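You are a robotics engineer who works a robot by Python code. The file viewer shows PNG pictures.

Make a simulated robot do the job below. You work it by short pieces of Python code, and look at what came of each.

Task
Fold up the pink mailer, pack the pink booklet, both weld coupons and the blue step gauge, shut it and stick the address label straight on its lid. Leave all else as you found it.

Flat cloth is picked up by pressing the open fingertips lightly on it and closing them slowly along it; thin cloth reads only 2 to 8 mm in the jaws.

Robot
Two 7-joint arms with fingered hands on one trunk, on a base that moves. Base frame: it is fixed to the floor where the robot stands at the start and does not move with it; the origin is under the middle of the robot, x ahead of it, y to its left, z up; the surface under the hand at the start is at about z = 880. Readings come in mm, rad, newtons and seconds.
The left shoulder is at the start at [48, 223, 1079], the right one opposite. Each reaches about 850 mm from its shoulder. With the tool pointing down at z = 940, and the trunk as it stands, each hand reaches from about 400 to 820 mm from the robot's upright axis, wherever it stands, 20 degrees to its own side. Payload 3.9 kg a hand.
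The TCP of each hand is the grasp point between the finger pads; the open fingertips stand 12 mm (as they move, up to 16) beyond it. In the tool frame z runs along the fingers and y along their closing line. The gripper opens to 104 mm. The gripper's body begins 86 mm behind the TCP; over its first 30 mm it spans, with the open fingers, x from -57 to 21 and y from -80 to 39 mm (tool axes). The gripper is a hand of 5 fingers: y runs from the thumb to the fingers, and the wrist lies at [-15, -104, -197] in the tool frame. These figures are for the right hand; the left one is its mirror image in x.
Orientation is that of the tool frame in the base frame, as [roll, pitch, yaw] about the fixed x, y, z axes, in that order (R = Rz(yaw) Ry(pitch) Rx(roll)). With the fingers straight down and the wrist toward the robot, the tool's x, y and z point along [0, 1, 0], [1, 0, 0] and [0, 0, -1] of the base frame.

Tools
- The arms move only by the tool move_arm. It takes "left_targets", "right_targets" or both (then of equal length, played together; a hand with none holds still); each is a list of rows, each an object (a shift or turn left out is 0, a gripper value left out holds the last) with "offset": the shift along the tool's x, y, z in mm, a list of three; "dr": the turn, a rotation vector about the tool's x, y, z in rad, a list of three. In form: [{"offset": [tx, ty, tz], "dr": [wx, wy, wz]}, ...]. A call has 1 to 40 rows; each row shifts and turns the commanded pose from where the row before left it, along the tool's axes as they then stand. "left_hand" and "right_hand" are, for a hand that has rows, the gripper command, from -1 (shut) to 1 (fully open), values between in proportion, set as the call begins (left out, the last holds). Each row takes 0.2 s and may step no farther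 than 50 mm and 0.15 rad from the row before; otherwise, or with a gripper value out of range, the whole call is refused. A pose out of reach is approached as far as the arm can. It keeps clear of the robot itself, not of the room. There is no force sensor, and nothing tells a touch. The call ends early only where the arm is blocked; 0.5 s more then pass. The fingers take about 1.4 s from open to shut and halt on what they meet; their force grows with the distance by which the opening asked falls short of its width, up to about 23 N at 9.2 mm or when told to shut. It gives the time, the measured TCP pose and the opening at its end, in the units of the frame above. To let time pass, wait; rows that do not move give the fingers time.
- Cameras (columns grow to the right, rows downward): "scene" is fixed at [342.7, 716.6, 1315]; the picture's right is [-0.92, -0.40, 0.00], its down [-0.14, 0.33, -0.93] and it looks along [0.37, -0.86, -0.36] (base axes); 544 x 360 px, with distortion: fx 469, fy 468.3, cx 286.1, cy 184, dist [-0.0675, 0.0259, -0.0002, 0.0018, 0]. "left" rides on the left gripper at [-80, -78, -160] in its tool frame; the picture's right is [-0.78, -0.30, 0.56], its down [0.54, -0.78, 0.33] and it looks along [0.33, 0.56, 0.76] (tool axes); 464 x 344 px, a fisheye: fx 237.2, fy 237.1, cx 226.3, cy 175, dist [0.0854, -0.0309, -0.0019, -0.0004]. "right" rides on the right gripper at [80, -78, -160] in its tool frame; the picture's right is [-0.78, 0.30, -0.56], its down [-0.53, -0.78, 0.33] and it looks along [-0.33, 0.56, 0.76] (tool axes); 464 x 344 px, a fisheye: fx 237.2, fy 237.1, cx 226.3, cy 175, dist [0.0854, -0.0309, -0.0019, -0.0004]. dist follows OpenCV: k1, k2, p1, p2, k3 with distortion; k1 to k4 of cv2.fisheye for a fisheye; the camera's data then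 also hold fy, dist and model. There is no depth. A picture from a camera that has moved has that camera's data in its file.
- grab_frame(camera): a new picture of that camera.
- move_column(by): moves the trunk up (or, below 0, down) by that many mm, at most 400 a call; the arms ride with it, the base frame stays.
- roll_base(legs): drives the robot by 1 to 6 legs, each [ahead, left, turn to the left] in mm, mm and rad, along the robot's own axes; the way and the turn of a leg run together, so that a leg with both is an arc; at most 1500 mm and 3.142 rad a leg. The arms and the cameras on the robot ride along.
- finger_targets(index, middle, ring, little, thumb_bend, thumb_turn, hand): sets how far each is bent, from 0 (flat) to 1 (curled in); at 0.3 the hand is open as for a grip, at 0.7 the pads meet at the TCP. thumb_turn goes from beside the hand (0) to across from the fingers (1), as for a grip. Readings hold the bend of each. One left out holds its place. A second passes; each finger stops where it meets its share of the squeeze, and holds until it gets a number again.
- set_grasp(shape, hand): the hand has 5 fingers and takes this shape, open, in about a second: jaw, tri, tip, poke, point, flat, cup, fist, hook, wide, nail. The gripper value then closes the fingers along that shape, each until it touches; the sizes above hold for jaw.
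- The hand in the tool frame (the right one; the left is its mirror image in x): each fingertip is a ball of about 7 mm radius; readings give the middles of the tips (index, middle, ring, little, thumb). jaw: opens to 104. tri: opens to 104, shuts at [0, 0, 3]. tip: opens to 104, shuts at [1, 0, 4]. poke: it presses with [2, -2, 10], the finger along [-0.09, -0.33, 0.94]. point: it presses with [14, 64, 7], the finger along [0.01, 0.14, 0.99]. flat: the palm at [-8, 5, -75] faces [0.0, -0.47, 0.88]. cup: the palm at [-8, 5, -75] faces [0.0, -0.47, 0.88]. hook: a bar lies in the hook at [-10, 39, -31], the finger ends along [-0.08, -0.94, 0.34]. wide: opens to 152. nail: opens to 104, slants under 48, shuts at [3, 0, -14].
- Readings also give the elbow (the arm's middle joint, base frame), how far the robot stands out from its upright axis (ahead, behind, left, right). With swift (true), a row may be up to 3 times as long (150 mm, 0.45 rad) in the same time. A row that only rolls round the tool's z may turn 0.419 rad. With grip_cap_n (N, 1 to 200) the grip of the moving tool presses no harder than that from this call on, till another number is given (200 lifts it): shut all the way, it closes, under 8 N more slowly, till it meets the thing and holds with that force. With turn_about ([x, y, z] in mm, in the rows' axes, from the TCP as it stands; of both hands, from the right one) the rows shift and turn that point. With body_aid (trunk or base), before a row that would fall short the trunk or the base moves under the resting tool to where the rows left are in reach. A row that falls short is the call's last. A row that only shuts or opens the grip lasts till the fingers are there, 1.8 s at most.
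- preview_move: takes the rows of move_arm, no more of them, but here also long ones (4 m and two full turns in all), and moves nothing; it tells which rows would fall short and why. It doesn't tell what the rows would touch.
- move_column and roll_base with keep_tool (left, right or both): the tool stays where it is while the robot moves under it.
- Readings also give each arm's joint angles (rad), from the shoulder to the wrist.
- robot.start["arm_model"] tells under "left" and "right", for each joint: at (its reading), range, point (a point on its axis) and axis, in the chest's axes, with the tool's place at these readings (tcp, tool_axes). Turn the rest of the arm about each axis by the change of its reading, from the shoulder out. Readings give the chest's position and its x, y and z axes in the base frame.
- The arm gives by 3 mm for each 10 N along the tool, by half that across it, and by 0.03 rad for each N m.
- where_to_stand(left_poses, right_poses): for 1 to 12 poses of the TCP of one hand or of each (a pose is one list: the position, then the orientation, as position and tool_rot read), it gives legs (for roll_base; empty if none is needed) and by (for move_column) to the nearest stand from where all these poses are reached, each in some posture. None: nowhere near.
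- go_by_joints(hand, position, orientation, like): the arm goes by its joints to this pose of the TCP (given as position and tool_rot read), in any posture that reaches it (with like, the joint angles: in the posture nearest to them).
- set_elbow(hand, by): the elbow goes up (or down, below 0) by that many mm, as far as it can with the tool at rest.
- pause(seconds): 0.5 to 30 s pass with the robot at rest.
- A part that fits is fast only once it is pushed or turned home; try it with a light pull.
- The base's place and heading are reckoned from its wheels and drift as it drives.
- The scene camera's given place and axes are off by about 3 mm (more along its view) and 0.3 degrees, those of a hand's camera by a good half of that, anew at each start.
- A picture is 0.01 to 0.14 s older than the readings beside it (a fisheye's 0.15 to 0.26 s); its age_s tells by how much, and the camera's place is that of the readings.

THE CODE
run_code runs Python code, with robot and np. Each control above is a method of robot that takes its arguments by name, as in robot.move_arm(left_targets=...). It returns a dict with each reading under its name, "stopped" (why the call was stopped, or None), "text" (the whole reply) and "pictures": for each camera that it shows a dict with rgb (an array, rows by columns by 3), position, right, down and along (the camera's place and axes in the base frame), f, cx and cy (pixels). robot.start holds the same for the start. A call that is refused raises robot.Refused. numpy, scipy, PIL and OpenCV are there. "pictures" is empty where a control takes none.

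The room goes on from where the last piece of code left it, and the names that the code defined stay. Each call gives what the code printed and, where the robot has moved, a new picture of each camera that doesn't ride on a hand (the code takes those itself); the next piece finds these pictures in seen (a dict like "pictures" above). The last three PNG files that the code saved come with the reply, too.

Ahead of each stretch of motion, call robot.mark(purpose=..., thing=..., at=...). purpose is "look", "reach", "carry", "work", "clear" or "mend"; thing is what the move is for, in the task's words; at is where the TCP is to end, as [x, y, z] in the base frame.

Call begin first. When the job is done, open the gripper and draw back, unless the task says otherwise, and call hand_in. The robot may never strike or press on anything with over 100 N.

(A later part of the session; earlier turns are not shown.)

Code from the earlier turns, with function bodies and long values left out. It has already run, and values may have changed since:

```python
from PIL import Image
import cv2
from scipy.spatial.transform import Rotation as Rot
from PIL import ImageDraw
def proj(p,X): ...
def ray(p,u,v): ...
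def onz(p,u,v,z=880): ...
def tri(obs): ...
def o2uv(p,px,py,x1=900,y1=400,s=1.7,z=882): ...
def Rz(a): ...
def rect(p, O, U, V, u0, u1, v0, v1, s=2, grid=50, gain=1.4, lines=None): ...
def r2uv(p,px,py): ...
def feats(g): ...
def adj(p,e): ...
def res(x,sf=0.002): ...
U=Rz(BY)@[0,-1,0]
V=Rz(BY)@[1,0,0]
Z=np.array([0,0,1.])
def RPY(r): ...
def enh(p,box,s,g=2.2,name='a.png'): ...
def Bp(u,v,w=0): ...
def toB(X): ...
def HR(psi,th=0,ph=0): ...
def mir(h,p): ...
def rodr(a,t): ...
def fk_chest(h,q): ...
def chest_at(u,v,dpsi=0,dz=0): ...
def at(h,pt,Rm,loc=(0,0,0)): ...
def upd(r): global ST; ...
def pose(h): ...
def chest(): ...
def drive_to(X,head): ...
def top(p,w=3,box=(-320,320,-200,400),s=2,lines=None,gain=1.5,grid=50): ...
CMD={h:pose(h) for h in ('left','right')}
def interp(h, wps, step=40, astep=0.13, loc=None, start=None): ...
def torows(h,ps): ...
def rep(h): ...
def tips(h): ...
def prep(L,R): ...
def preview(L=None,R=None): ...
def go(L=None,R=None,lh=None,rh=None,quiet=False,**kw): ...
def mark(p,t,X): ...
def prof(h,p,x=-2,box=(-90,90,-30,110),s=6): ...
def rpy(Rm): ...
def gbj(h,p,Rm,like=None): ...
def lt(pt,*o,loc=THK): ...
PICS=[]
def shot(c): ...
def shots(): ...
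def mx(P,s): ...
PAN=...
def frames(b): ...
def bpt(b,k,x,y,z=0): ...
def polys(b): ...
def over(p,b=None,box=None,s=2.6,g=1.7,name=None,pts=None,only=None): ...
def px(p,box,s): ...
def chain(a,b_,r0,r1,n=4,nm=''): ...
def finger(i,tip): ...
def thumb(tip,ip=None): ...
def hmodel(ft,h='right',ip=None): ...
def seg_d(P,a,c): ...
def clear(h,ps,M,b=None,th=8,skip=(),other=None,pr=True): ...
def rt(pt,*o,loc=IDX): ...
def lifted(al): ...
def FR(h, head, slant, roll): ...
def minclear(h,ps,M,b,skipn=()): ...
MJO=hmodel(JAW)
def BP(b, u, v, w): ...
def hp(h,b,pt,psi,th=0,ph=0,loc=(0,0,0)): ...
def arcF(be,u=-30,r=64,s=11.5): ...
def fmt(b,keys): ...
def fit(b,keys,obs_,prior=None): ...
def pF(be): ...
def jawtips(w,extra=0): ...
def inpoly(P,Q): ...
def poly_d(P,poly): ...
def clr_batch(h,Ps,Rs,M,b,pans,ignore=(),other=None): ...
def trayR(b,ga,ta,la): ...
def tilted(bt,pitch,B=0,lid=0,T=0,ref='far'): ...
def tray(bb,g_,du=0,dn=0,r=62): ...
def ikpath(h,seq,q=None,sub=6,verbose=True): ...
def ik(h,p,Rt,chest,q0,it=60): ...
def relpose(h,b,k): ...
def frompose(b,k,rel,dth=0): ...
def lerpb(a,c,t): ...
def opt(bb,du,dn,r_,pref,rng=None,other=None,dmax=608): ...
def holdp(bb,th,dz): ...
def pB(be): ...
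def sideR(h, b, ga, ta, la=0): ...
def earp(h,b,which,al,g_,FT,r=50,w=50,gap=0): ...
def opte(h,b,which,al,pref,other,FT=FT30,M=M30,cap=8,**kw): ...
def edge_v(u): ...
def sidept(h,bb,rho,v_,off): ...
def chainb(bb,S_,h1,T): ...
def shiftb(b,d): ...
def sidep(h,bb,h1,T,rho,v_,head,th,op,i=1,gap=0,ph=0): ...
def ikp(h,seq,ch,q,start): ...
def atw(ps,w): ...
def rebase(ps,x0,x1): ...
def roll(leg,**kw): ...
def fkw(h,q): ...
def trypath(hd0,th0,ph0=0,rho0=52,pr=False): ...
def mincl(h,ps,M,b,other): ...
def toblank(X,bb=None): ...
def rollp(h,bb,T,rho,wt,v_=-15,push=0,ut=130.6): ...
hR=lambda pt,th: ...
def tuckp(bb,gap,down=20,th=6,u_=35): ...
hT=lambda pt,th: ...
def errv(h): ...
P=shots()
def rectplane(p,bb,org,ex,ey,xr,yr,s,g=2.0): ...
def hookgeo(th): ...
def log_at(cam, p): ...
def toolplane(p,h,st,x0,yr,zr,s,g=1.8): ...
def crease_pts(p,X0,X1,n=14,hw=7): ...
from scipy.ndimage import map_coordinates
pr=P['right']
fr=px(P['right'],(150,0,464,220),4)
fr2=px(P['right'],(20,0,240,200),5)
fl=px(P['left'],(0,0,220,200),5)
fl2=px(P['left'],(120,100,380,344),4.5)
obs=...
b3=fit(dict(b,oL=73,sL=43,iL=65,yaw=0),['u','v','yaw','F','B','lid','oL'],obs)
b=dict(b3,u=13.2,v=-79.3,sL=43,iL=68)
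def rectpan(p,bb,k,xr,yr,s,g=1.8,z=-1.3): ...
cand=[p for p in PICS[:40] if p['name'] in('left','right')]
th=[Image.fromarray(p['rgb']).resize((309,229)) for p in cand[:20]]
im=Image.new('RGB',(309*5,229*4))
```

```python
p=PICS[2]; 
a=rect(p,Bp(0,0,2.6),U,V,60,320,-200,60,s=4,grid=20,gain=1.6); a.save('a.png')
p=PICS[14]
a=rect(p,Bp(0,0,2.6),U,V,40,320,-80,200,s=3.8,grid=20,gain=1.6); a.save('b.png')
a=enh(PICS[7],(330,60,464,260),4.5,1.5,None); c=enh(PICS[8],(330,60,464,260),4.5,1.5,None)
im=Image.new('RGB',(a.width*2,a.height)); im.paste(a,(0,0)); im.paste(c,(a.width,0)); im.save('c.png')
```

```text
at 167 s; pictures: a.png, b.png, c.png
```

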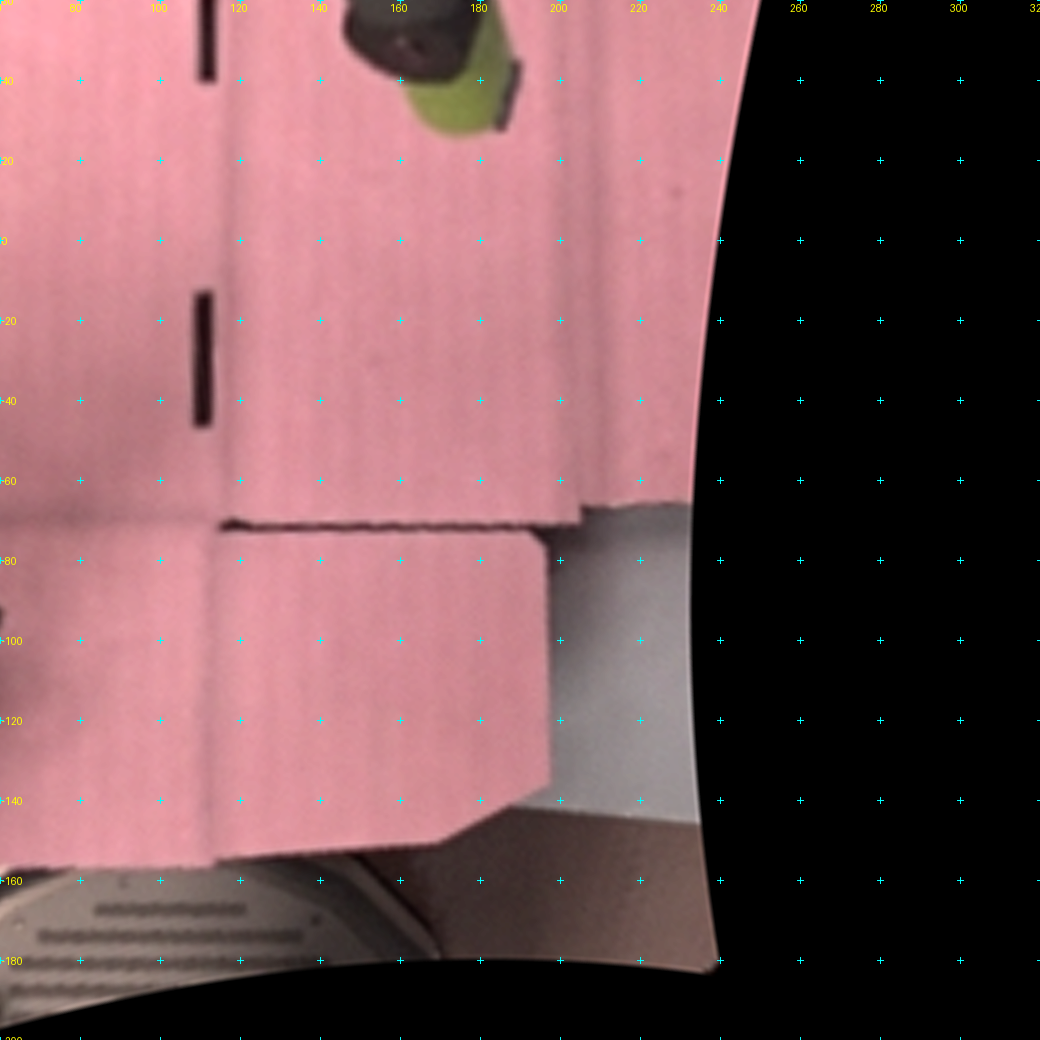

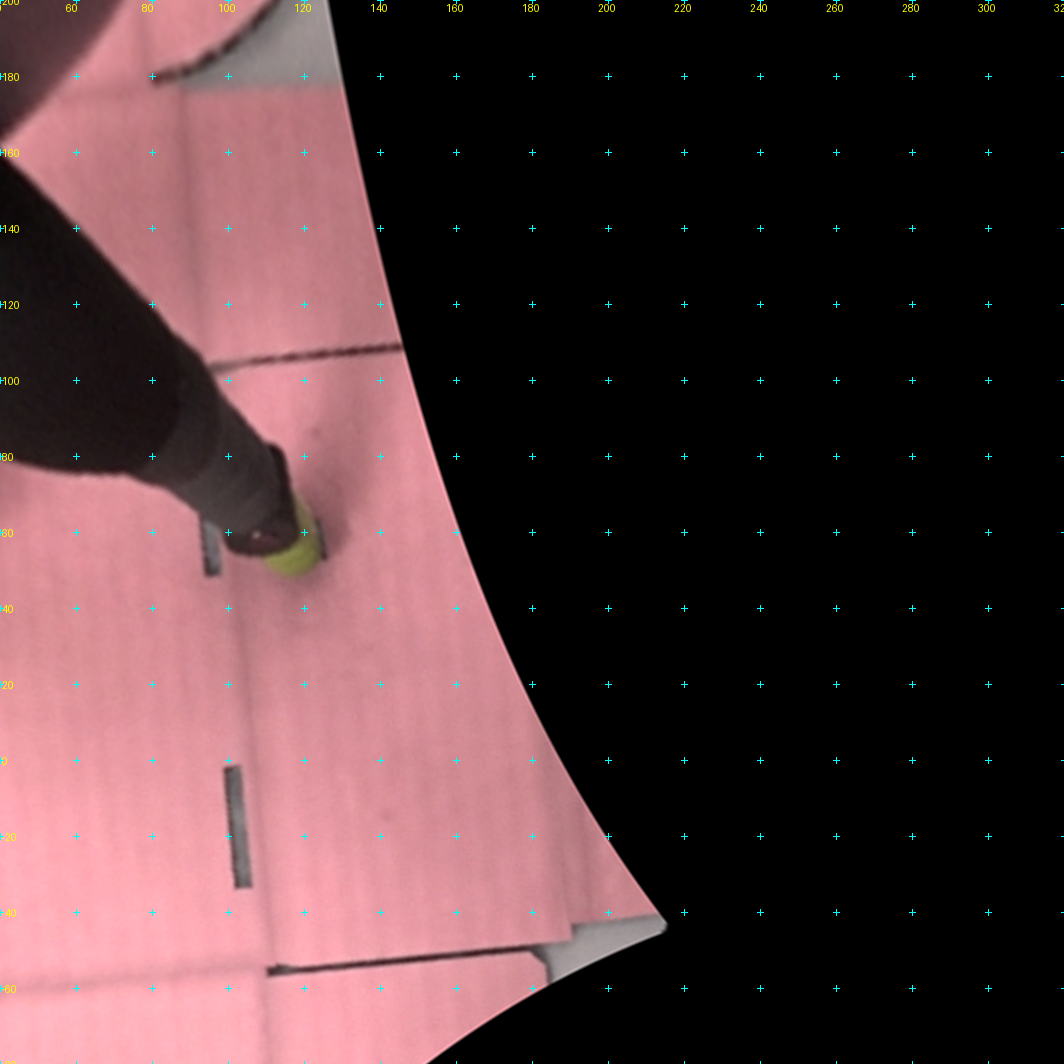

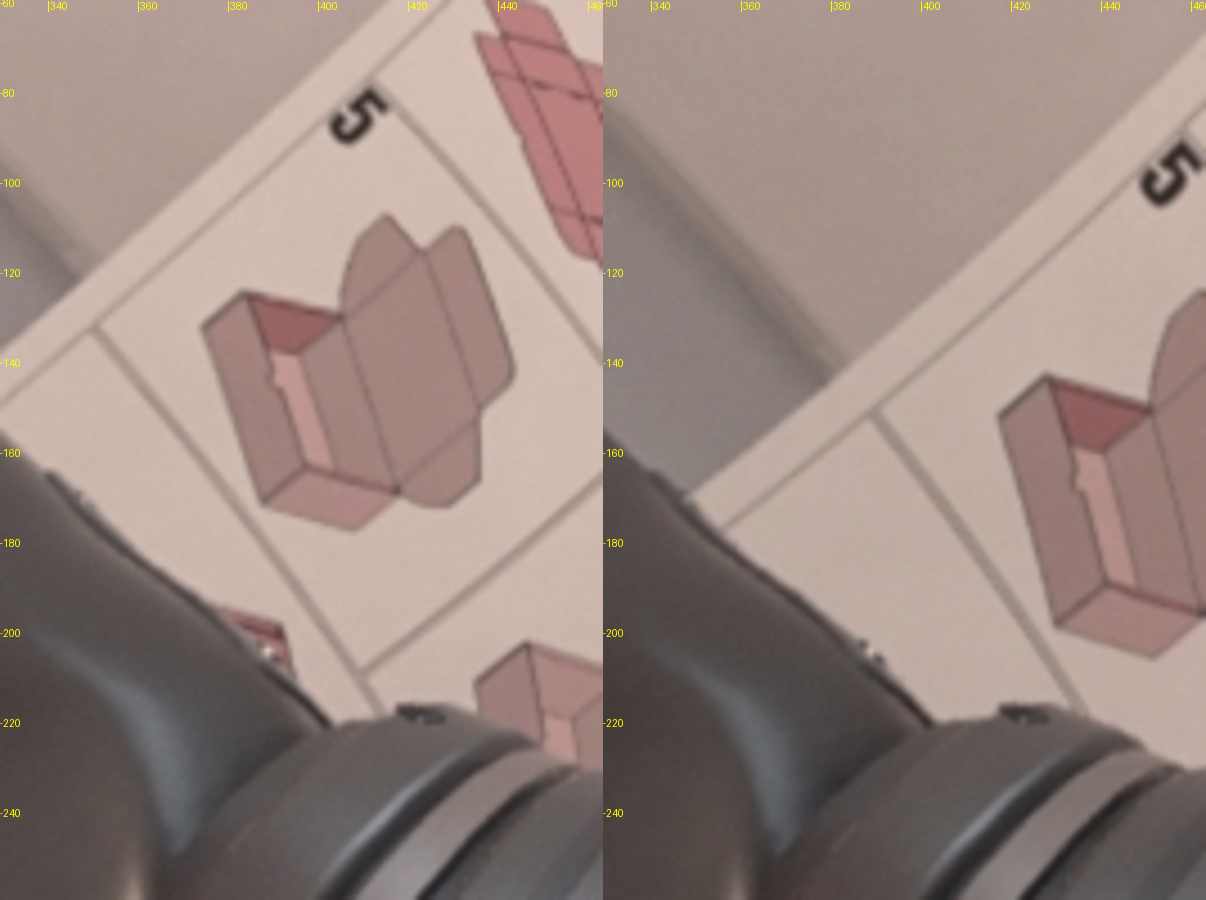

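```python
def thp(h,bb,ut,wt,th,op,v_):
    s=-1 if h=='left' else 1
    return hp(h,bb,(s*ut,v_,wt),s*90,th,0,jawtips(op)[4])
VT=-8
st1=[thp('left',b,158,85,22,60,VT-6),thp('left',b,150,60,36,60,VT),thp('left',b,128.5,60,34,60,VT),thp('left',b,128,58,20,58,VT)]
for ps,bb in zip(st1,[b,b,dict(b,oL=90),dict(b,oL=90)]): print(toB(ps[0]).round(),clear('left',ps,hmodel(jawtips(60)),bb,10,other=(pose('right'),MJO)))
st2=[(thp('left',b,128,55,12,47,VT),47),(thp('left',b,127.5,51,3,38,VT),38),(thp('left',b,127,47,-3,27,VT),27),(thp('left',b,126.5,43,-8,15,VT),15),(thp('left',b,126,39,-10,9,VT),9)]
for ps,op in st2: print(toB(ps[0]).round(),toblank(toB(ps[0]+ps[1]@mir('left',jawtips(op)[1]))).round(),[c for c in clear('left',ps,hmodel(jawtips(op)),b,15,other=(pose('right'),MJO)) if c[:2] not in('iL','oL','sL','eF','eB')])
mark('mend','left inner flap of the pink mailer',st2[-1][0][0])
go(interp('left',st1,step=12,astep=0.11,loc=jawtips(60)[4])); print(toblank(tips('left')).round(1))
pics=[shot('right')]
for ps,op in st2[:3]:
    go(interp('left',[ps],step=6,astep=0.08),lh=op/52-1); print(toblank(tips('left')).round(1)[[0,1,4]].tolist()); pics.append(shot('right'))
    if errv('left')[2]>6: print('HALT'); break
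def endview(pics,bb,name='a.png',xr=(-135,-95),yr=(55,100),v_=-71,s=9):
    ims=[rectplane(p,bb,(0,v_,0),(1,0,0),(0,0,1),xr,yr,s) for p in pics]
    im=Image.new('RGB',(ims[0].width*len(ims),ims[0].height))
    for i,x in enumerate(ims): im.paste(x,(i*x.width,0))
    im.save(name)
endview(pics,b); enh(pics[-1],(20,0,240,200),5,1.8,'b.png')
```

```text
[-112.  -93.  104.] ['oL/tt 7', 'sL/tt 6', 'iL/tt 9']
[-109.  -87.   87.] ['oL/tt 1', 'oL/th 4', 'sL/th 5', 'sL/tt 9']
[-87. -87.  86.] ['eFL/tt -1', 'eFL/th 5', 'eBL/tt 6', 'oL/tt -2', 'oL/th 3', 'sL/th 8']
[-82. -87.  76.] ['eFL/tt -0', 'eFL/th 2', 'eBL/tt 6', 'eBL/th 9', 'oL/tt -2', 'oL/th 1', 'sL/th 4', 'iL/t1 6', 'iL/t0 6']
[-85. -87.  67.] [[-67.   3.  66.]] []
[-88. -87.  58.] [[-75.   3.  52.]] []
[-92. -87.  51.] [[-85.   3.  44.]] []
[-97. -87.  45.] [[-97.   3.  38.]] []
[-100.  -87.   41.] [[-103.    3.   34.]] []
left tcp [-81.9 -87.5  75.8] err [ 0.  -0.8  0.1] rot err 0.006 w 60.5 q [ 1.08  0.63 -0.58  1.78  1.79 -1.43 -0.64] elb [-405. -266.   57.]
[[ -58.8  -14.6   84.6]
 [ -58.6    3.2   84.9]
 [ -60.6   17.7   88.3]
 [ -62.3   35.1  100.4]
 [-130.5   -8.7   59.8]]
left tcp [-88.5 -87.2  64.6] err [-3.3 -0.5 -2.3] rot err 0.007 w 41.1 q [ 1.14  0.62 -0.65  1.78  1.72 -1.5  -0.59] elb [-403. -256.   72.]
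[[-79.1, -14.2, 66.5], [-73.8, 2.1, 66.9], [-126.7, -9.8, 57.2]]
left tcp [-88.4 -86.9  58. ] err [-0.7 -0.2  0.2] rot err 0.005 w 36.4 q [ 1.22  0.59 -0.74  1.78  1.64 -1.58 -0.52] elb [-391. -239.   87.]
[[-75.5, -14.2, 54.6], [-76.2, 3.8, 55.7], [-129.2, -8.0, 53.0]]
left tcp [-97.2 -86.8  50.3] err [-5.1 -0.1 -0.6] rot err 0.006 w 29.9 q [ 1.26  0.58 -0.79  1.77  1.6  -1.64 -0.51] elb [-392. -233.   97.]
[[-97.0, -13.2, 48.6], [-92.7, 2.9, 48.0], [-125.9, -8.8, 49.6]]
at 174 s; pictures: scene, a.png, b.png
```

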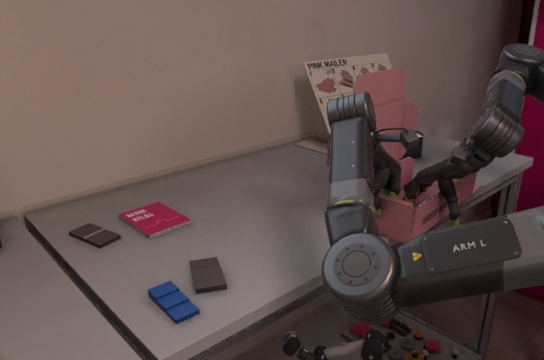

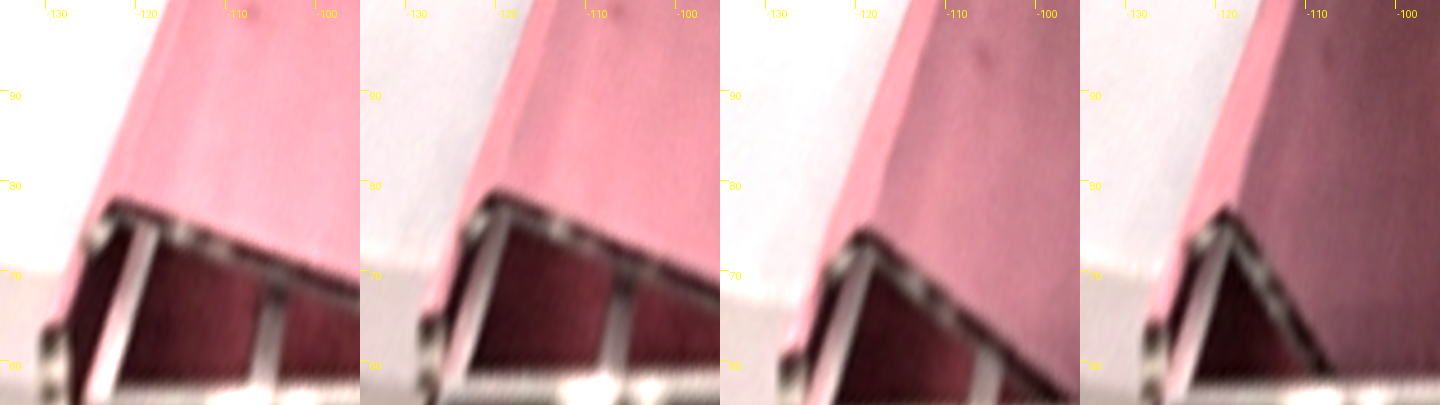

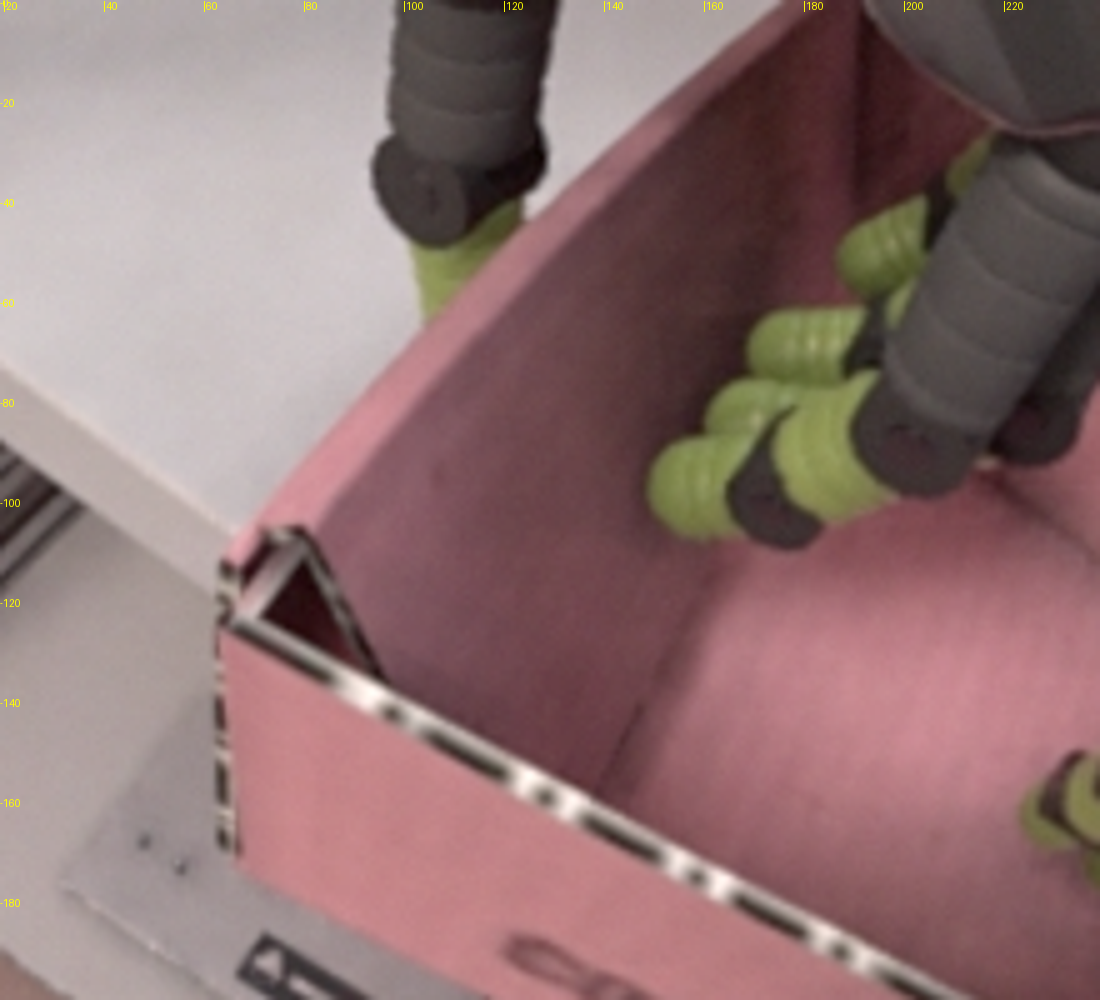

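```python
pics=[]
for ps,op in [(thp('left',b,128.5,43,-8,15,VT),15),(thp('left',b,128.5,37,-10,8,VT),8),(thp('left',b,128.5,27,-12,4,VT),4)]:
    go(interp('left',[ps],step=5,astep=0.08),lh=op/52-1); print(toblank(tips('left')).round(1)[[0,1,4]].tolist()); pics.append(shot('right'))
    if errv('left')[2]>11: print('HALT'); break
endview(pics,b,v_=-76,s=11); enh(pics[-1],(50,60,170,180),9,2,'b.png')
```

```text
left tcp [-103.2  -87.8   47. ] err [-3.8 -1.2  1.9] rot err 0.004 w 16.8 q [ 1.3   0.56 -0.83  1.76  1.57 -1.68 -0.49] elb [-385. -230.  104.]
[[-106.5, -15.8, 44.2], [-105.6, 1.1, 44.5], [-126.4, -11.1, 48.4]]
left tcp [-102.9  -86.8   45.4] err [-0.  -0.2  6.8] rot err 0.006 w 14.1 q [ 1.31  0.56 -0.85  1.76  1.55 -1.7  -0.48] elb [-385. -229.  105.]
[[-107.2, -13.4, 42.3], [-106.3, 3.1, 41.4], [-125.5, -8.0, 46.3]]
left tcp [-101.2  -88.1   39.8] err [ 3.7 -1.5 11.5] rot err 0.014 w 11.7 q [ 1.31  0.55 -0.86  1.76  1.53 -1.7  -0.48] elb [-383. -225.  104.]
[[-106.5, -15.5, 36.3], [-105.7, 2.1, 37.6], [-125.1, -9.6, 39.3]]
HALT
at 180 s; pictures: scene, a.png, b.png
```

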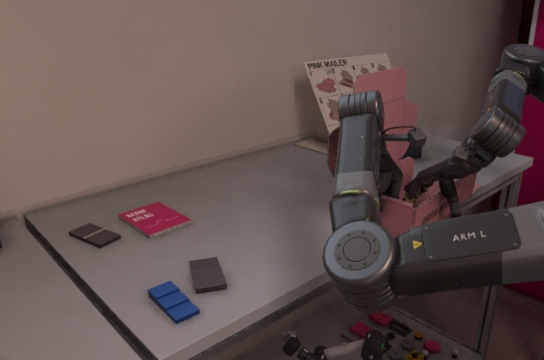

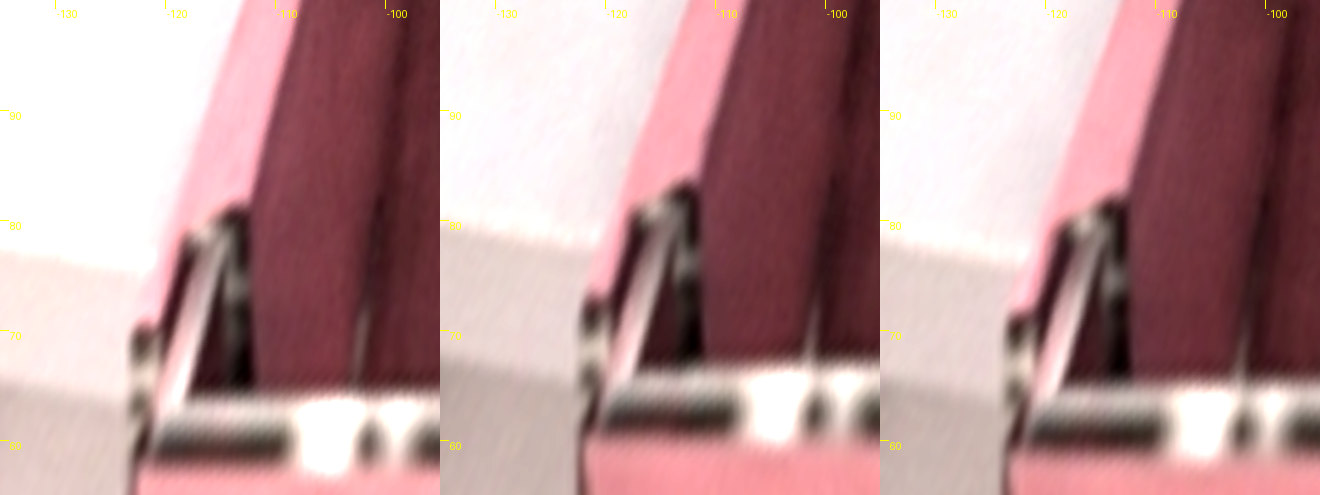

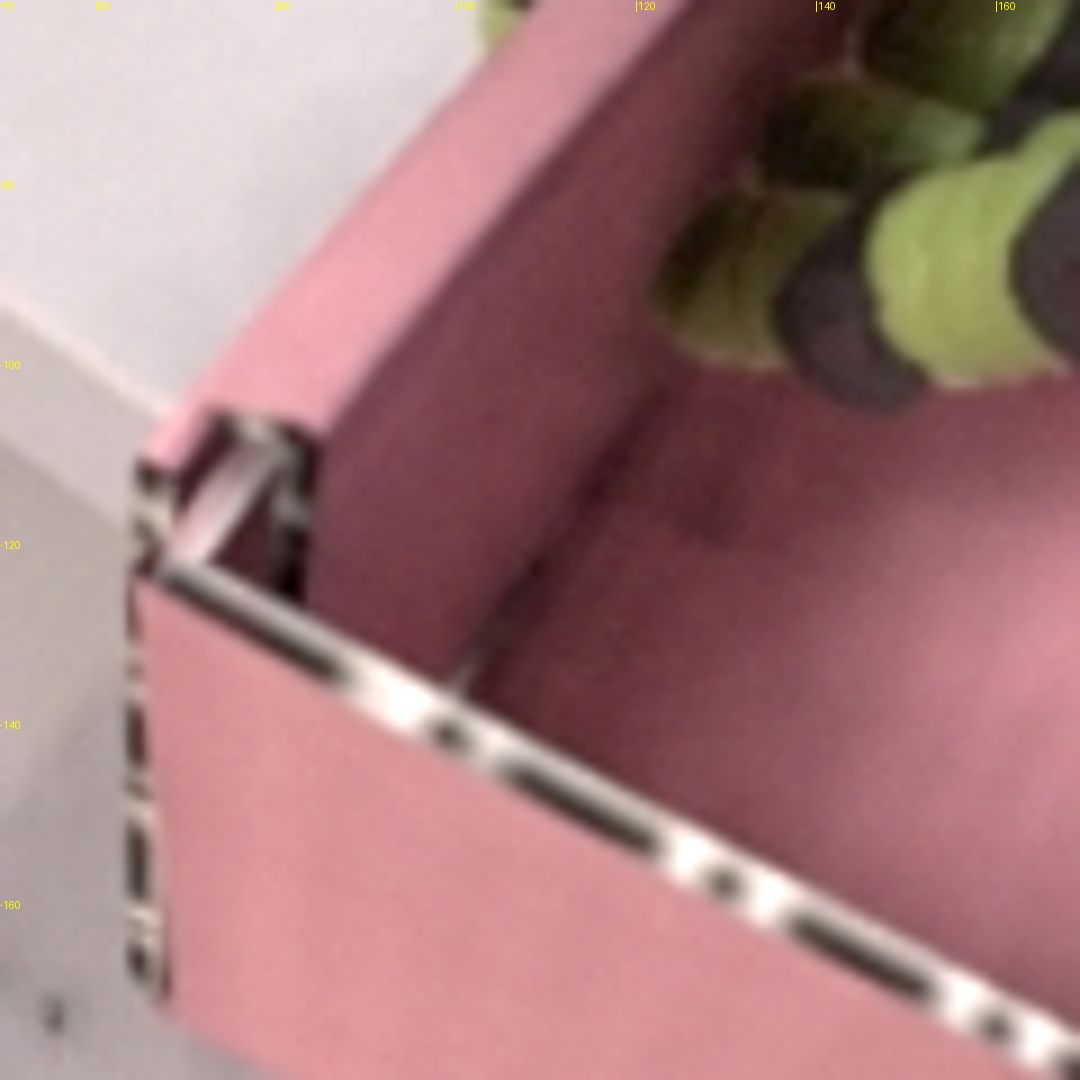

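```python
p0,Rr0=CMD['left']
go([(p0+2*Z,Rr0),(p0+4*Z,Rr0),(p0+6*Z+2*U,Rr0)],lh=24/52-1); print(toblank(tips('left')).round(1).tolist()); p1=shot('right')
endview([pics[-1],p1],b,v_=-76,s=11); enh(p1,(50,60,170,180),9,2,'b.png')
```

```text
left tcp [-102.3  -87.4   34.3] err [ 0.6 -0.8  0. ] rot err 0.004 w 26.0 q [ 1.31  0.55 -0.87  1.76  1.52 -1.71 -0.47] elb [-378. -228.  106.]
[[-94.2, -14.6, 25.5], [-95.6, 2.5, 25.6], [-96.4, 17.9, 30.6], [-92.6, 32.9, 41.9], [-134.6, -8.9, 35.4]]
at 184 s; pictures: scene, a.png, b.png
```

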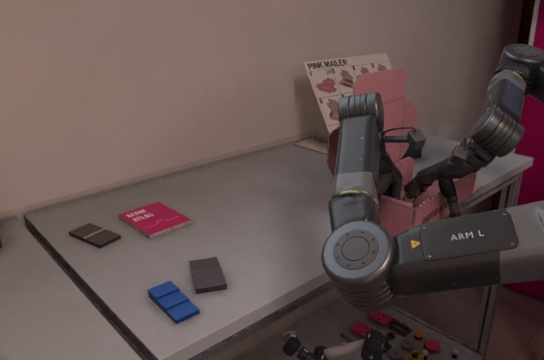

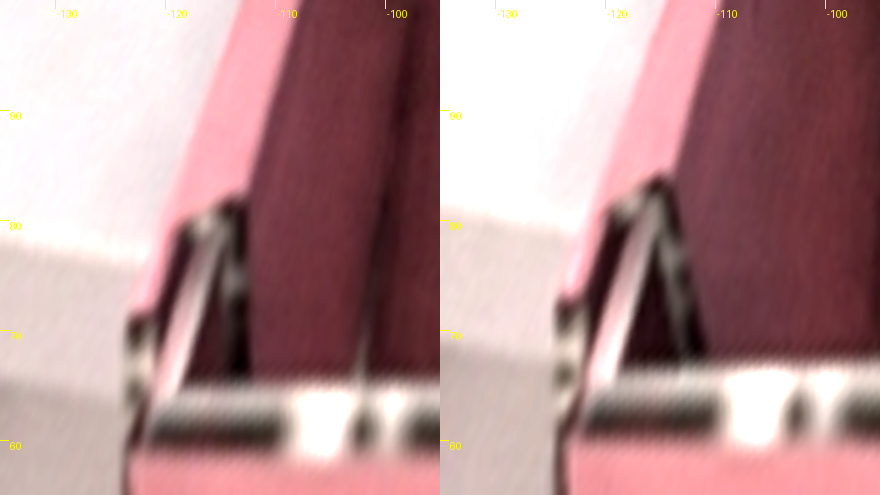

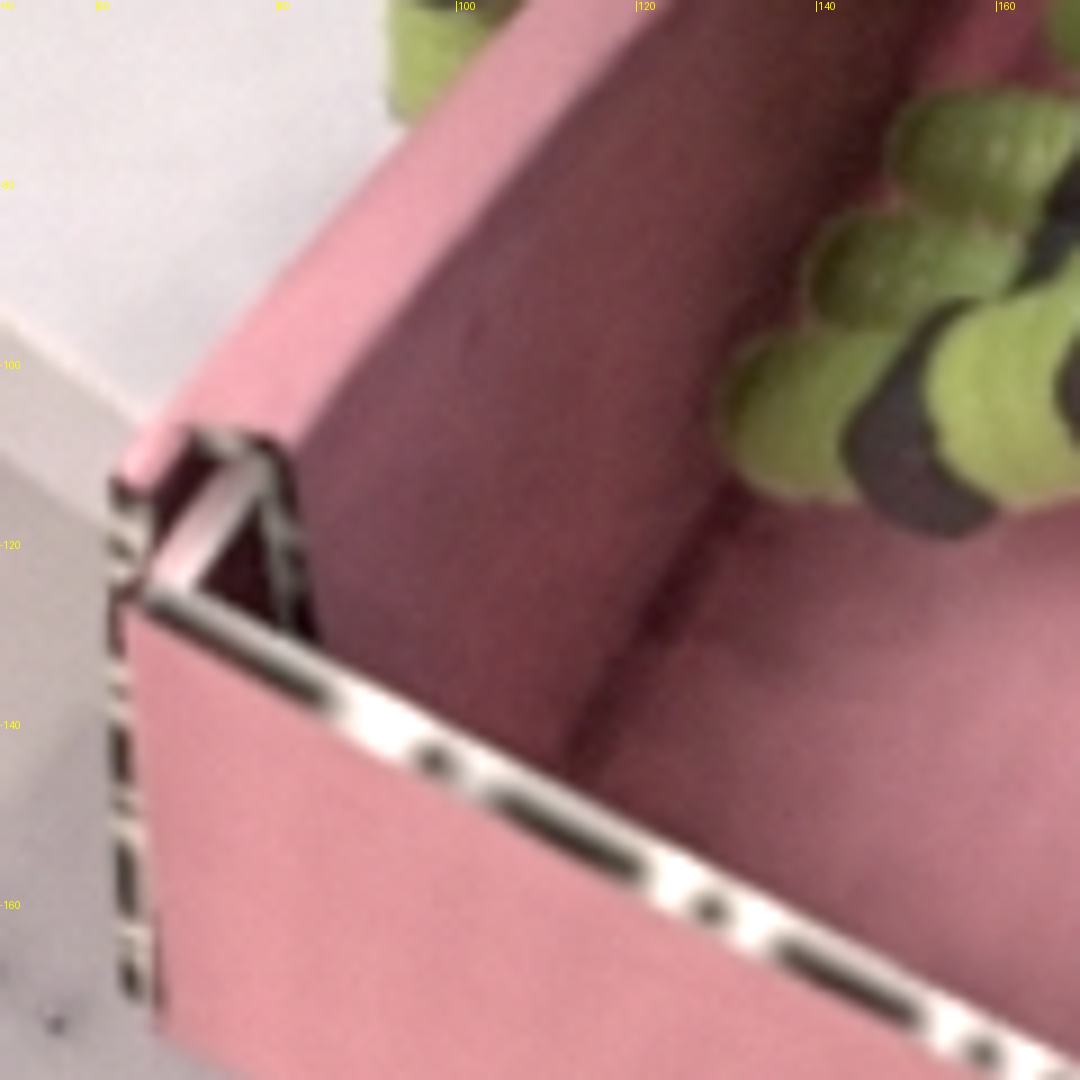

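```python
FTO=jawtips(104); F24=jawtips(24); M24=hmodel(F24)
def rhold(ui,ph,press,v_=-2,h='right',bb=None):
    bb=bb or b; s=1 if h=='right' else -1
    Rm=HR(bb['yaw'],-2,ph*s); T_=np.array([mir(h,t) for t in FTO[:4]])@Rm.T; low=T_[:,2].min()-T_[0,2]
    return at(h,BP(bb,s*ui,v_,2.5+7.6-low-press),Rm,FTO[0])
for ph in (22,-22):
    ps=rhold(-104,ph,0); print(ph,toblank(toB(ps[0]+ps[1]@np.array([0,25,-82.]))).round(),toblank(toB(ps[0]+FTO@ps[1].T)).round().tolist())
print(toblank(tips('right')).round(1),toblank(toB(CMD['right'][0])))
```

```text
22 [[-66. -33.  98.]] [[-104.0, -2.0, 20.0], [-89.0, -2.0, 13.0], [-71.0, -1.0, 10.0], [-50.0, -3.0, 22.0], [-97.0, -121.0, 23.0]]
-22 [[-131.  -33.   92.]] [[-104.0, -2.0, 10.0], [-88.0, -2.0, 16.0], [-74.0, -1.0, 26.0], [-67.0, -3.0, 49.0], [-100.0, -121.0, 17.0]]
[[  -0.4   -4.4   12.5]
 [  17.6   -6.6   10.7]
 [  33.9   -4.8   15.7]
 [  49.4  -10.1   34.1]
 [  -4.9 -121.1   14.6]] [[ -0.87775944 -66.88403313   7.5       ]]
at 184 s; pictures: none, as the robot has not moved
```

```python
Lp=[hp('left',b,(-113,-4,48),-90,2,0),hp('left',b,(-114,0,62),-90,10,0),hp('left',b,(-118,4,80),-90,12,0),hp('left',b,(-124,8,104),-90,8,0),hp('left',b,(-114,22,101),-90,4,0,F24[1])]
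Rp=[rhold(-30,10,3,-3),rhold(-62,19,3,-3),rhold(-90,23,4,-3),rhold(-103,23,5,-3),rhold(-104,23,6,-3)]
bb=dict(b,oL=90,sL=65,iL=110)
for l_,r_ in zip(Lp,Rp): print(toblank(toB(l_[0])).round(),toblank(toB(r_[0])).round(),[c for c in clear('left',l_,M24,bb,15,other=(r_,MJO)) if c[:2] not in('eF','eB')],'|',clear('right',r_,MJO,bb,8))
lp=hp('left',b,(-114,22,89),-90,4,0,F24[1]); print(clear('left',lp,M24,bb,15,other=(Rp[-1],MJO)))
def pair(Lp,Rp,n):
    L_=[];R_=[];l0=CMD['left'];r0=CMD['right']
    for l_,r_,k in zip(Lp,Rp,n):
        for t in np.arange(1,k+1)/k:
            for a0,a1,o in ((l0,l_,L_),(r0,r_,R_)):
                o.append((a0[0]+(a1[0]-a0[0])*t,a0[1]@Rot.from_rotvec(t*Rot.from_matrix(a0[1].T@a1[1]).as_rotvec()).as_matrix()))
        l0,r0=l_,r_
    return L_,R_
Lw,Rw=pair(Lp,Rp,[3,2,2,2,2]); preview(Lw,Rw)
```

```text
[[-113.   -4.   48.]] [[-23. -62.  15.]] ['oL/tt 2', 'oL/th 3', 'sL/th 9', 'iL/t1 5', 'iL/t0 5'] | ['base/t1 -3', 'base/t2 -2', 'F/th 0', 'table/t1 -0', 'table/t2 1']
[[-114.    0.   62.]] [[-55. -62.  18.]] ['oL/tt 2', 'oL/th 5', 'sL/th 10', 'sL/f3 10', 'iL/t0 6', 'iL/t1 6'] | ['base/t2 -3', 'base/t1 -1', 'F/th 1', 'table/t2 -0', 'table/t1 2']
[[-118.    4.   80.]] [[-83. -62.  19.]] ['lid/knuck 13', 'dL/knuck 13', 'oL/tt 6', 'oL/th 9', 'sL/t2 7', 'sL/t3 8', 'iL/t0 4', 'iL/t1 4', 'hand/t0 7', 'hand/f0 10'] | ['base/t2 -4', 'base/t1 -1', 'F/th 0', 'iL/t0 6', 'table/t2 -1', 'table/t1 2']
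[[-124.    8.  104.]] [[-96. -62.  18.]] ['lid/knuck 8', 'lid/f3 13', 'dL/knuck 9', 'dL/palm 10', 'sL/t1 9', 'sL/t0 9', 'iL/t1 9', 'iL/t0 9'] | ['base/t2 -5', 'base/t1 -2', 'F/th -0', 'F/palm 7', 'eFL/t0 8', 'iL/t0 -7', 'iL/f0 -2', 'table/t2 -2', 'table/t1 1']
[[-133.   11.  106.]] [[-97. -62.  17.]] ['lid/knuck 6', 'lid/f3 10', 'dL/knuck 5', 'dL/palm 7', 'oL/t1 13', 'oL/t0 13', 'sL/t1 7', 'sL/t0 7', 'iL/t1 8', 'iL/t0 9'] | ['base/t2 -6', 'base/t1 -3', 'F/th -1', 'F/palm 6', 'eFL/t0 7', 'iL/t0 -8', 'iL/f0 -3', 'table/t2 -3', 'table/t1 -0']
['lid/knuck 6', 'lid/f3 11', 'eBL/t1 7', 'eBL/t2 9', 'dL/knuck 6', 'dL/palm 7', 'oL/t1 2', 'oL/t0 2', 'sL/t1 -5', 'sL/t0 -5', 'iL/t1 -3', 'iL/t0 -3']
11 rows: every row is in reach
left fingertips at the last pose, as now bent (base frame): [[533.0, -134.0, 983.0], [549.0, -140.0, 983.0], [564.0, -145.0, 987.0], [578.0, -152.0, 999.0], [550.0, -100.0, 981.0]]
right fingertips at the last pose, as now bent (base frame): [[522.0, -143.0, 894.0], [518.0, -158.0, 887.0], [514.0, -174.0, 884.0], [505.0, -194.0, 895.0], [408.0, -115.0, 897.0]]
at 186 s; pictures: scene
```

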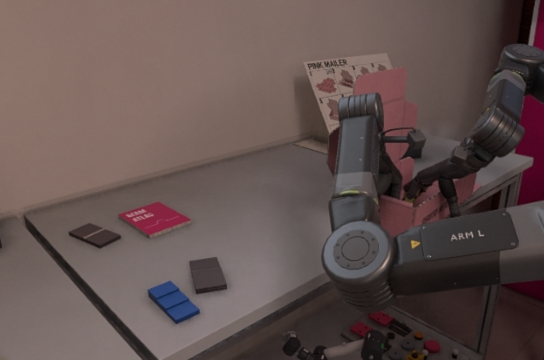

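```python
Lp=[hp('left',b,(-113,-6,46),-90,2,0),hp('left',b,(-114,-3,60),-90,10,0),hp('left',b,(-118,-1,80),-90,12,0),hp('left',b,(-123,0,104),-90,8,0),hp('left',b,(-114,11,99),-90,4,0,F24[1])]
Rp=[rhold(-30,10,2.5,-3),rhold(-62,19,2.5,-3),rhold(-88,23,4,-3),rhold(-101,23,6,-3),rhold(-104,23,6.5,-3)]
Lw,Rw=pair(Lp,Rp,[3,2,2,2,2])
mark('mend','left inner flap of the pink mailer',Lp[-1][0])
go(Lw,Rw); print(toblank(tips('left')).round(1).tolist(),toblank(tips('right')).round(1).tolist())
P=shots(); endview([P['right']],b,v_=-76,s=11); enh(P['right'],(100,60,320,260),5,2,'b.png'); enh(P['left'],(140,100,360,320),5,2.2,'c.png')
```

```text
left tcp [-120.2  -78.2  103.2] err [-0.   0.2 -0.6] rot err 0.003 w 22.2 q [ 1.31  0.63 -0.69  1.71  1.74 -1.64 -0.56] elb [-404. -240.  116.]
right tcp [ -81.7 -138.3   21.8] err [2.  2.3 5.3] rot err 0.026 w 96.9 q [ 1.84  0.3  -1.72  2.16  0.88 -1.3   2.13] elb [ 303. -185.  246.]
[[-113.6, -5.2, 100.8], [-114.0, 11.9, 99.3], [-114.1, 26.9, 105.0], [-111.8, 42.6, 116.3], [-153.0, 0.5, 98.3]] [[-102.9, -1.9, 20.5], [-85.7, -0.7, 13.5], [-70.3, 1.7, 10.9], [-47.9, -2.4, 21.9], [-94.7, -118.4, 21.8]]
at 189 s; pictures: scene, a.png, b.png, c.png
```

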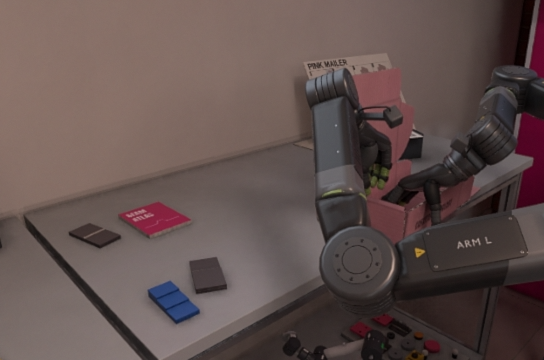

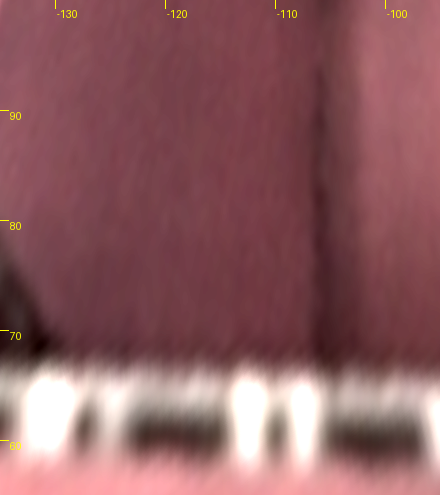

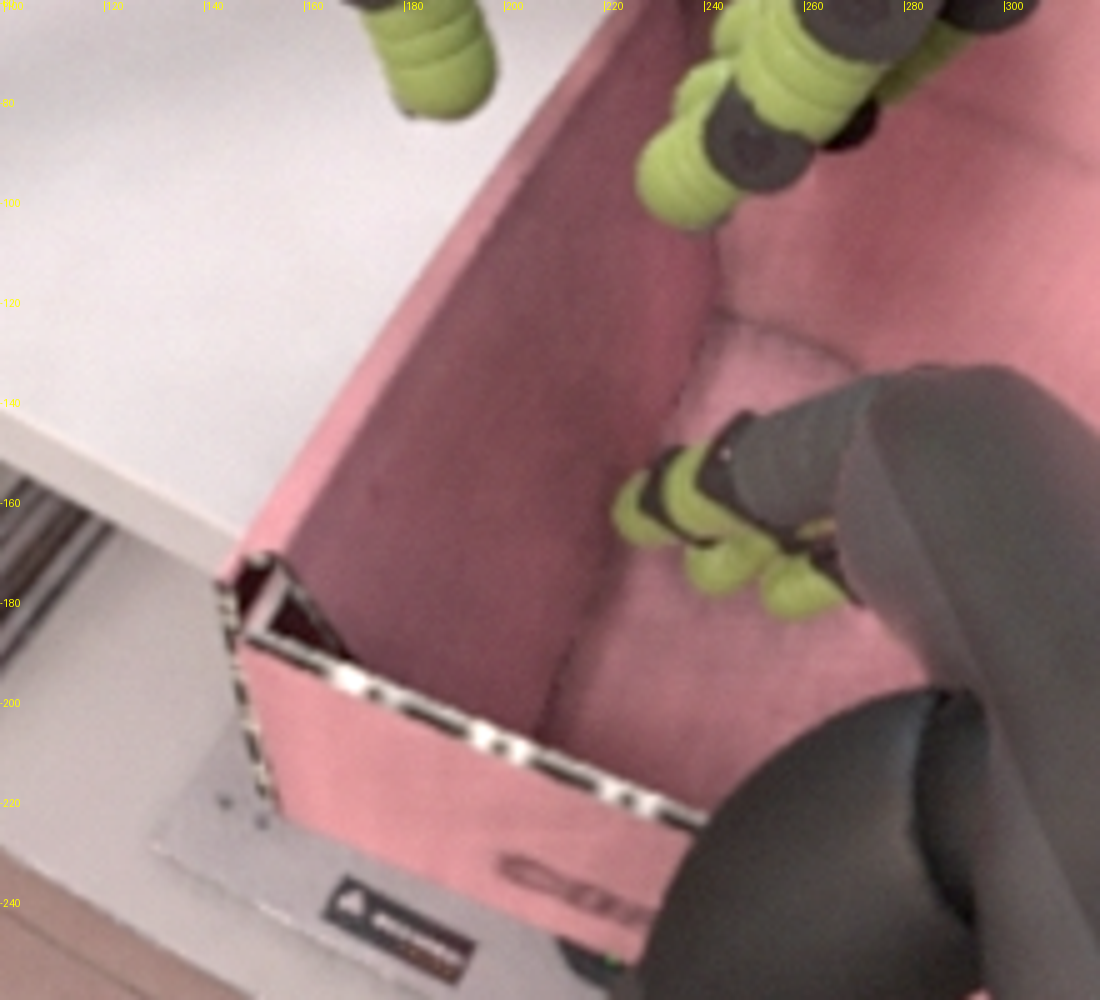

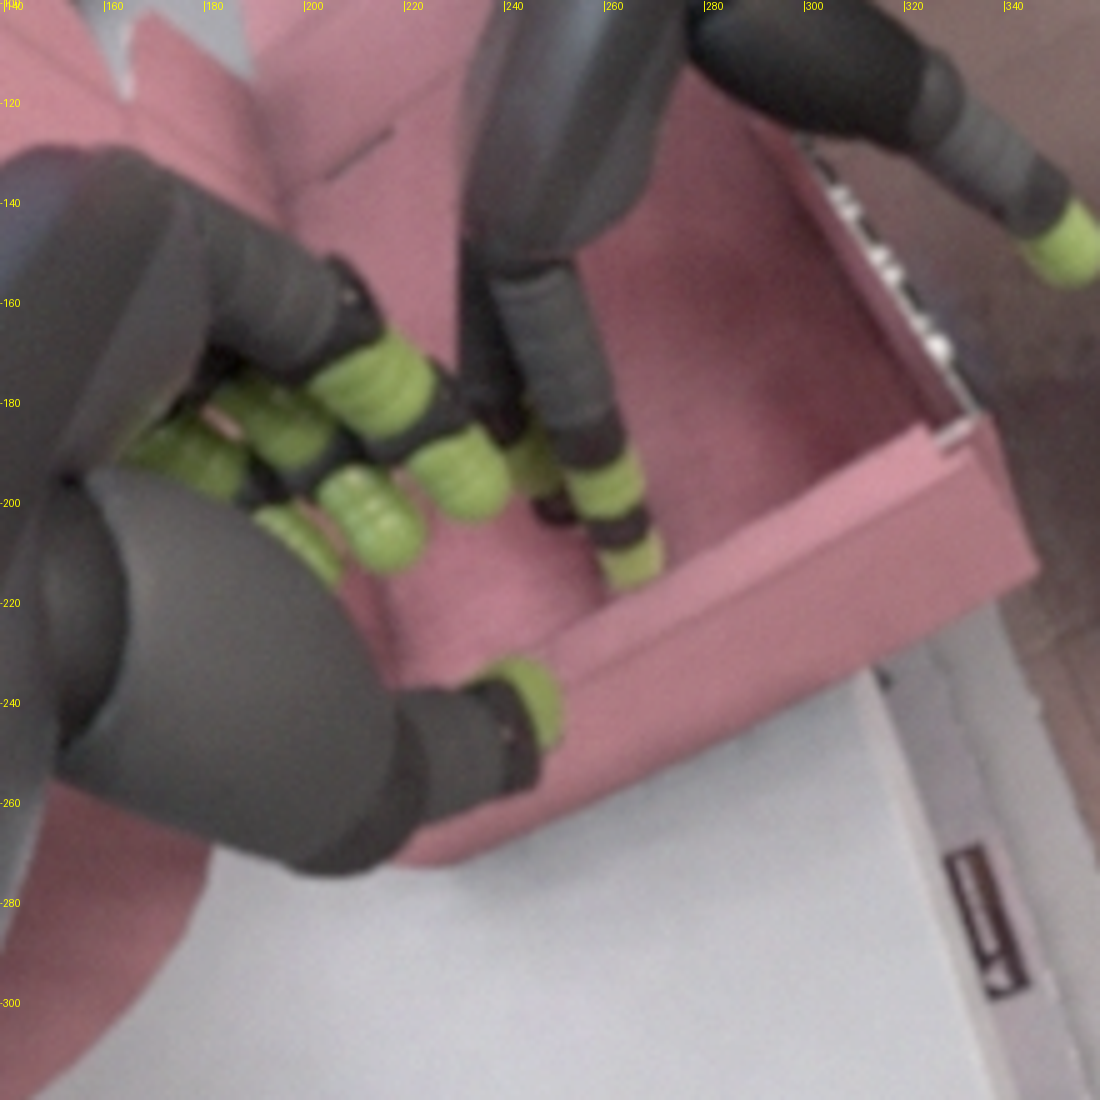

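```python
fr=px(P['right'],(100,60,320,260),5); fl=px(P['left'],(140,100,360,320),5)
obs=[fr('F',-118,-155.1,248,636),fr('base',-119.5,-78.6,278,818),fr('oL',-198,-78,224,584),fr('iL',-206,-72,274,558),fr('base',-100,78.6,722,315),
     fl('F',-118,-155.1,985,415),fl('base',-119.5,-78.6,1040,570),fl('iL',-206,-72,920,424),fl('dR',111,160,128,95)]
obs.pop(4)
b3=fit(dict(b,u=-8,oL=88,sL=60,iL=100),['u','v','yaw','F','oL','sL'],obs)
over(P['right'],b3,None,2.7,1.5,'a.png'); over(P['left'],b3,(100,60,400,344),4,1.8,'c.png')
endview([P['right']],b3,'b.png',v_=-72,s=14)
Xa=tri([(P['right'],274/5+99.5,558/5+59.5),(P['left'],920/5+139.5,424/5+99.5)]) if False else None
```

```text
{'u': -7.2, 'v': -84.9, 'yaw': -2.1, 'F': 87.9, 'oL': 87.1, 'sL': 57.4} res [[-0.9, 0.1], [-0.5, 2.2], [-1.8, 0.3], [3.0, -2.3], [-0.5, 0.5], [0.9, -2.1], [-0.3, 0.8], [1.4, 0.8]]
at 189 s; pictures: a.png, c.png, b.png
```

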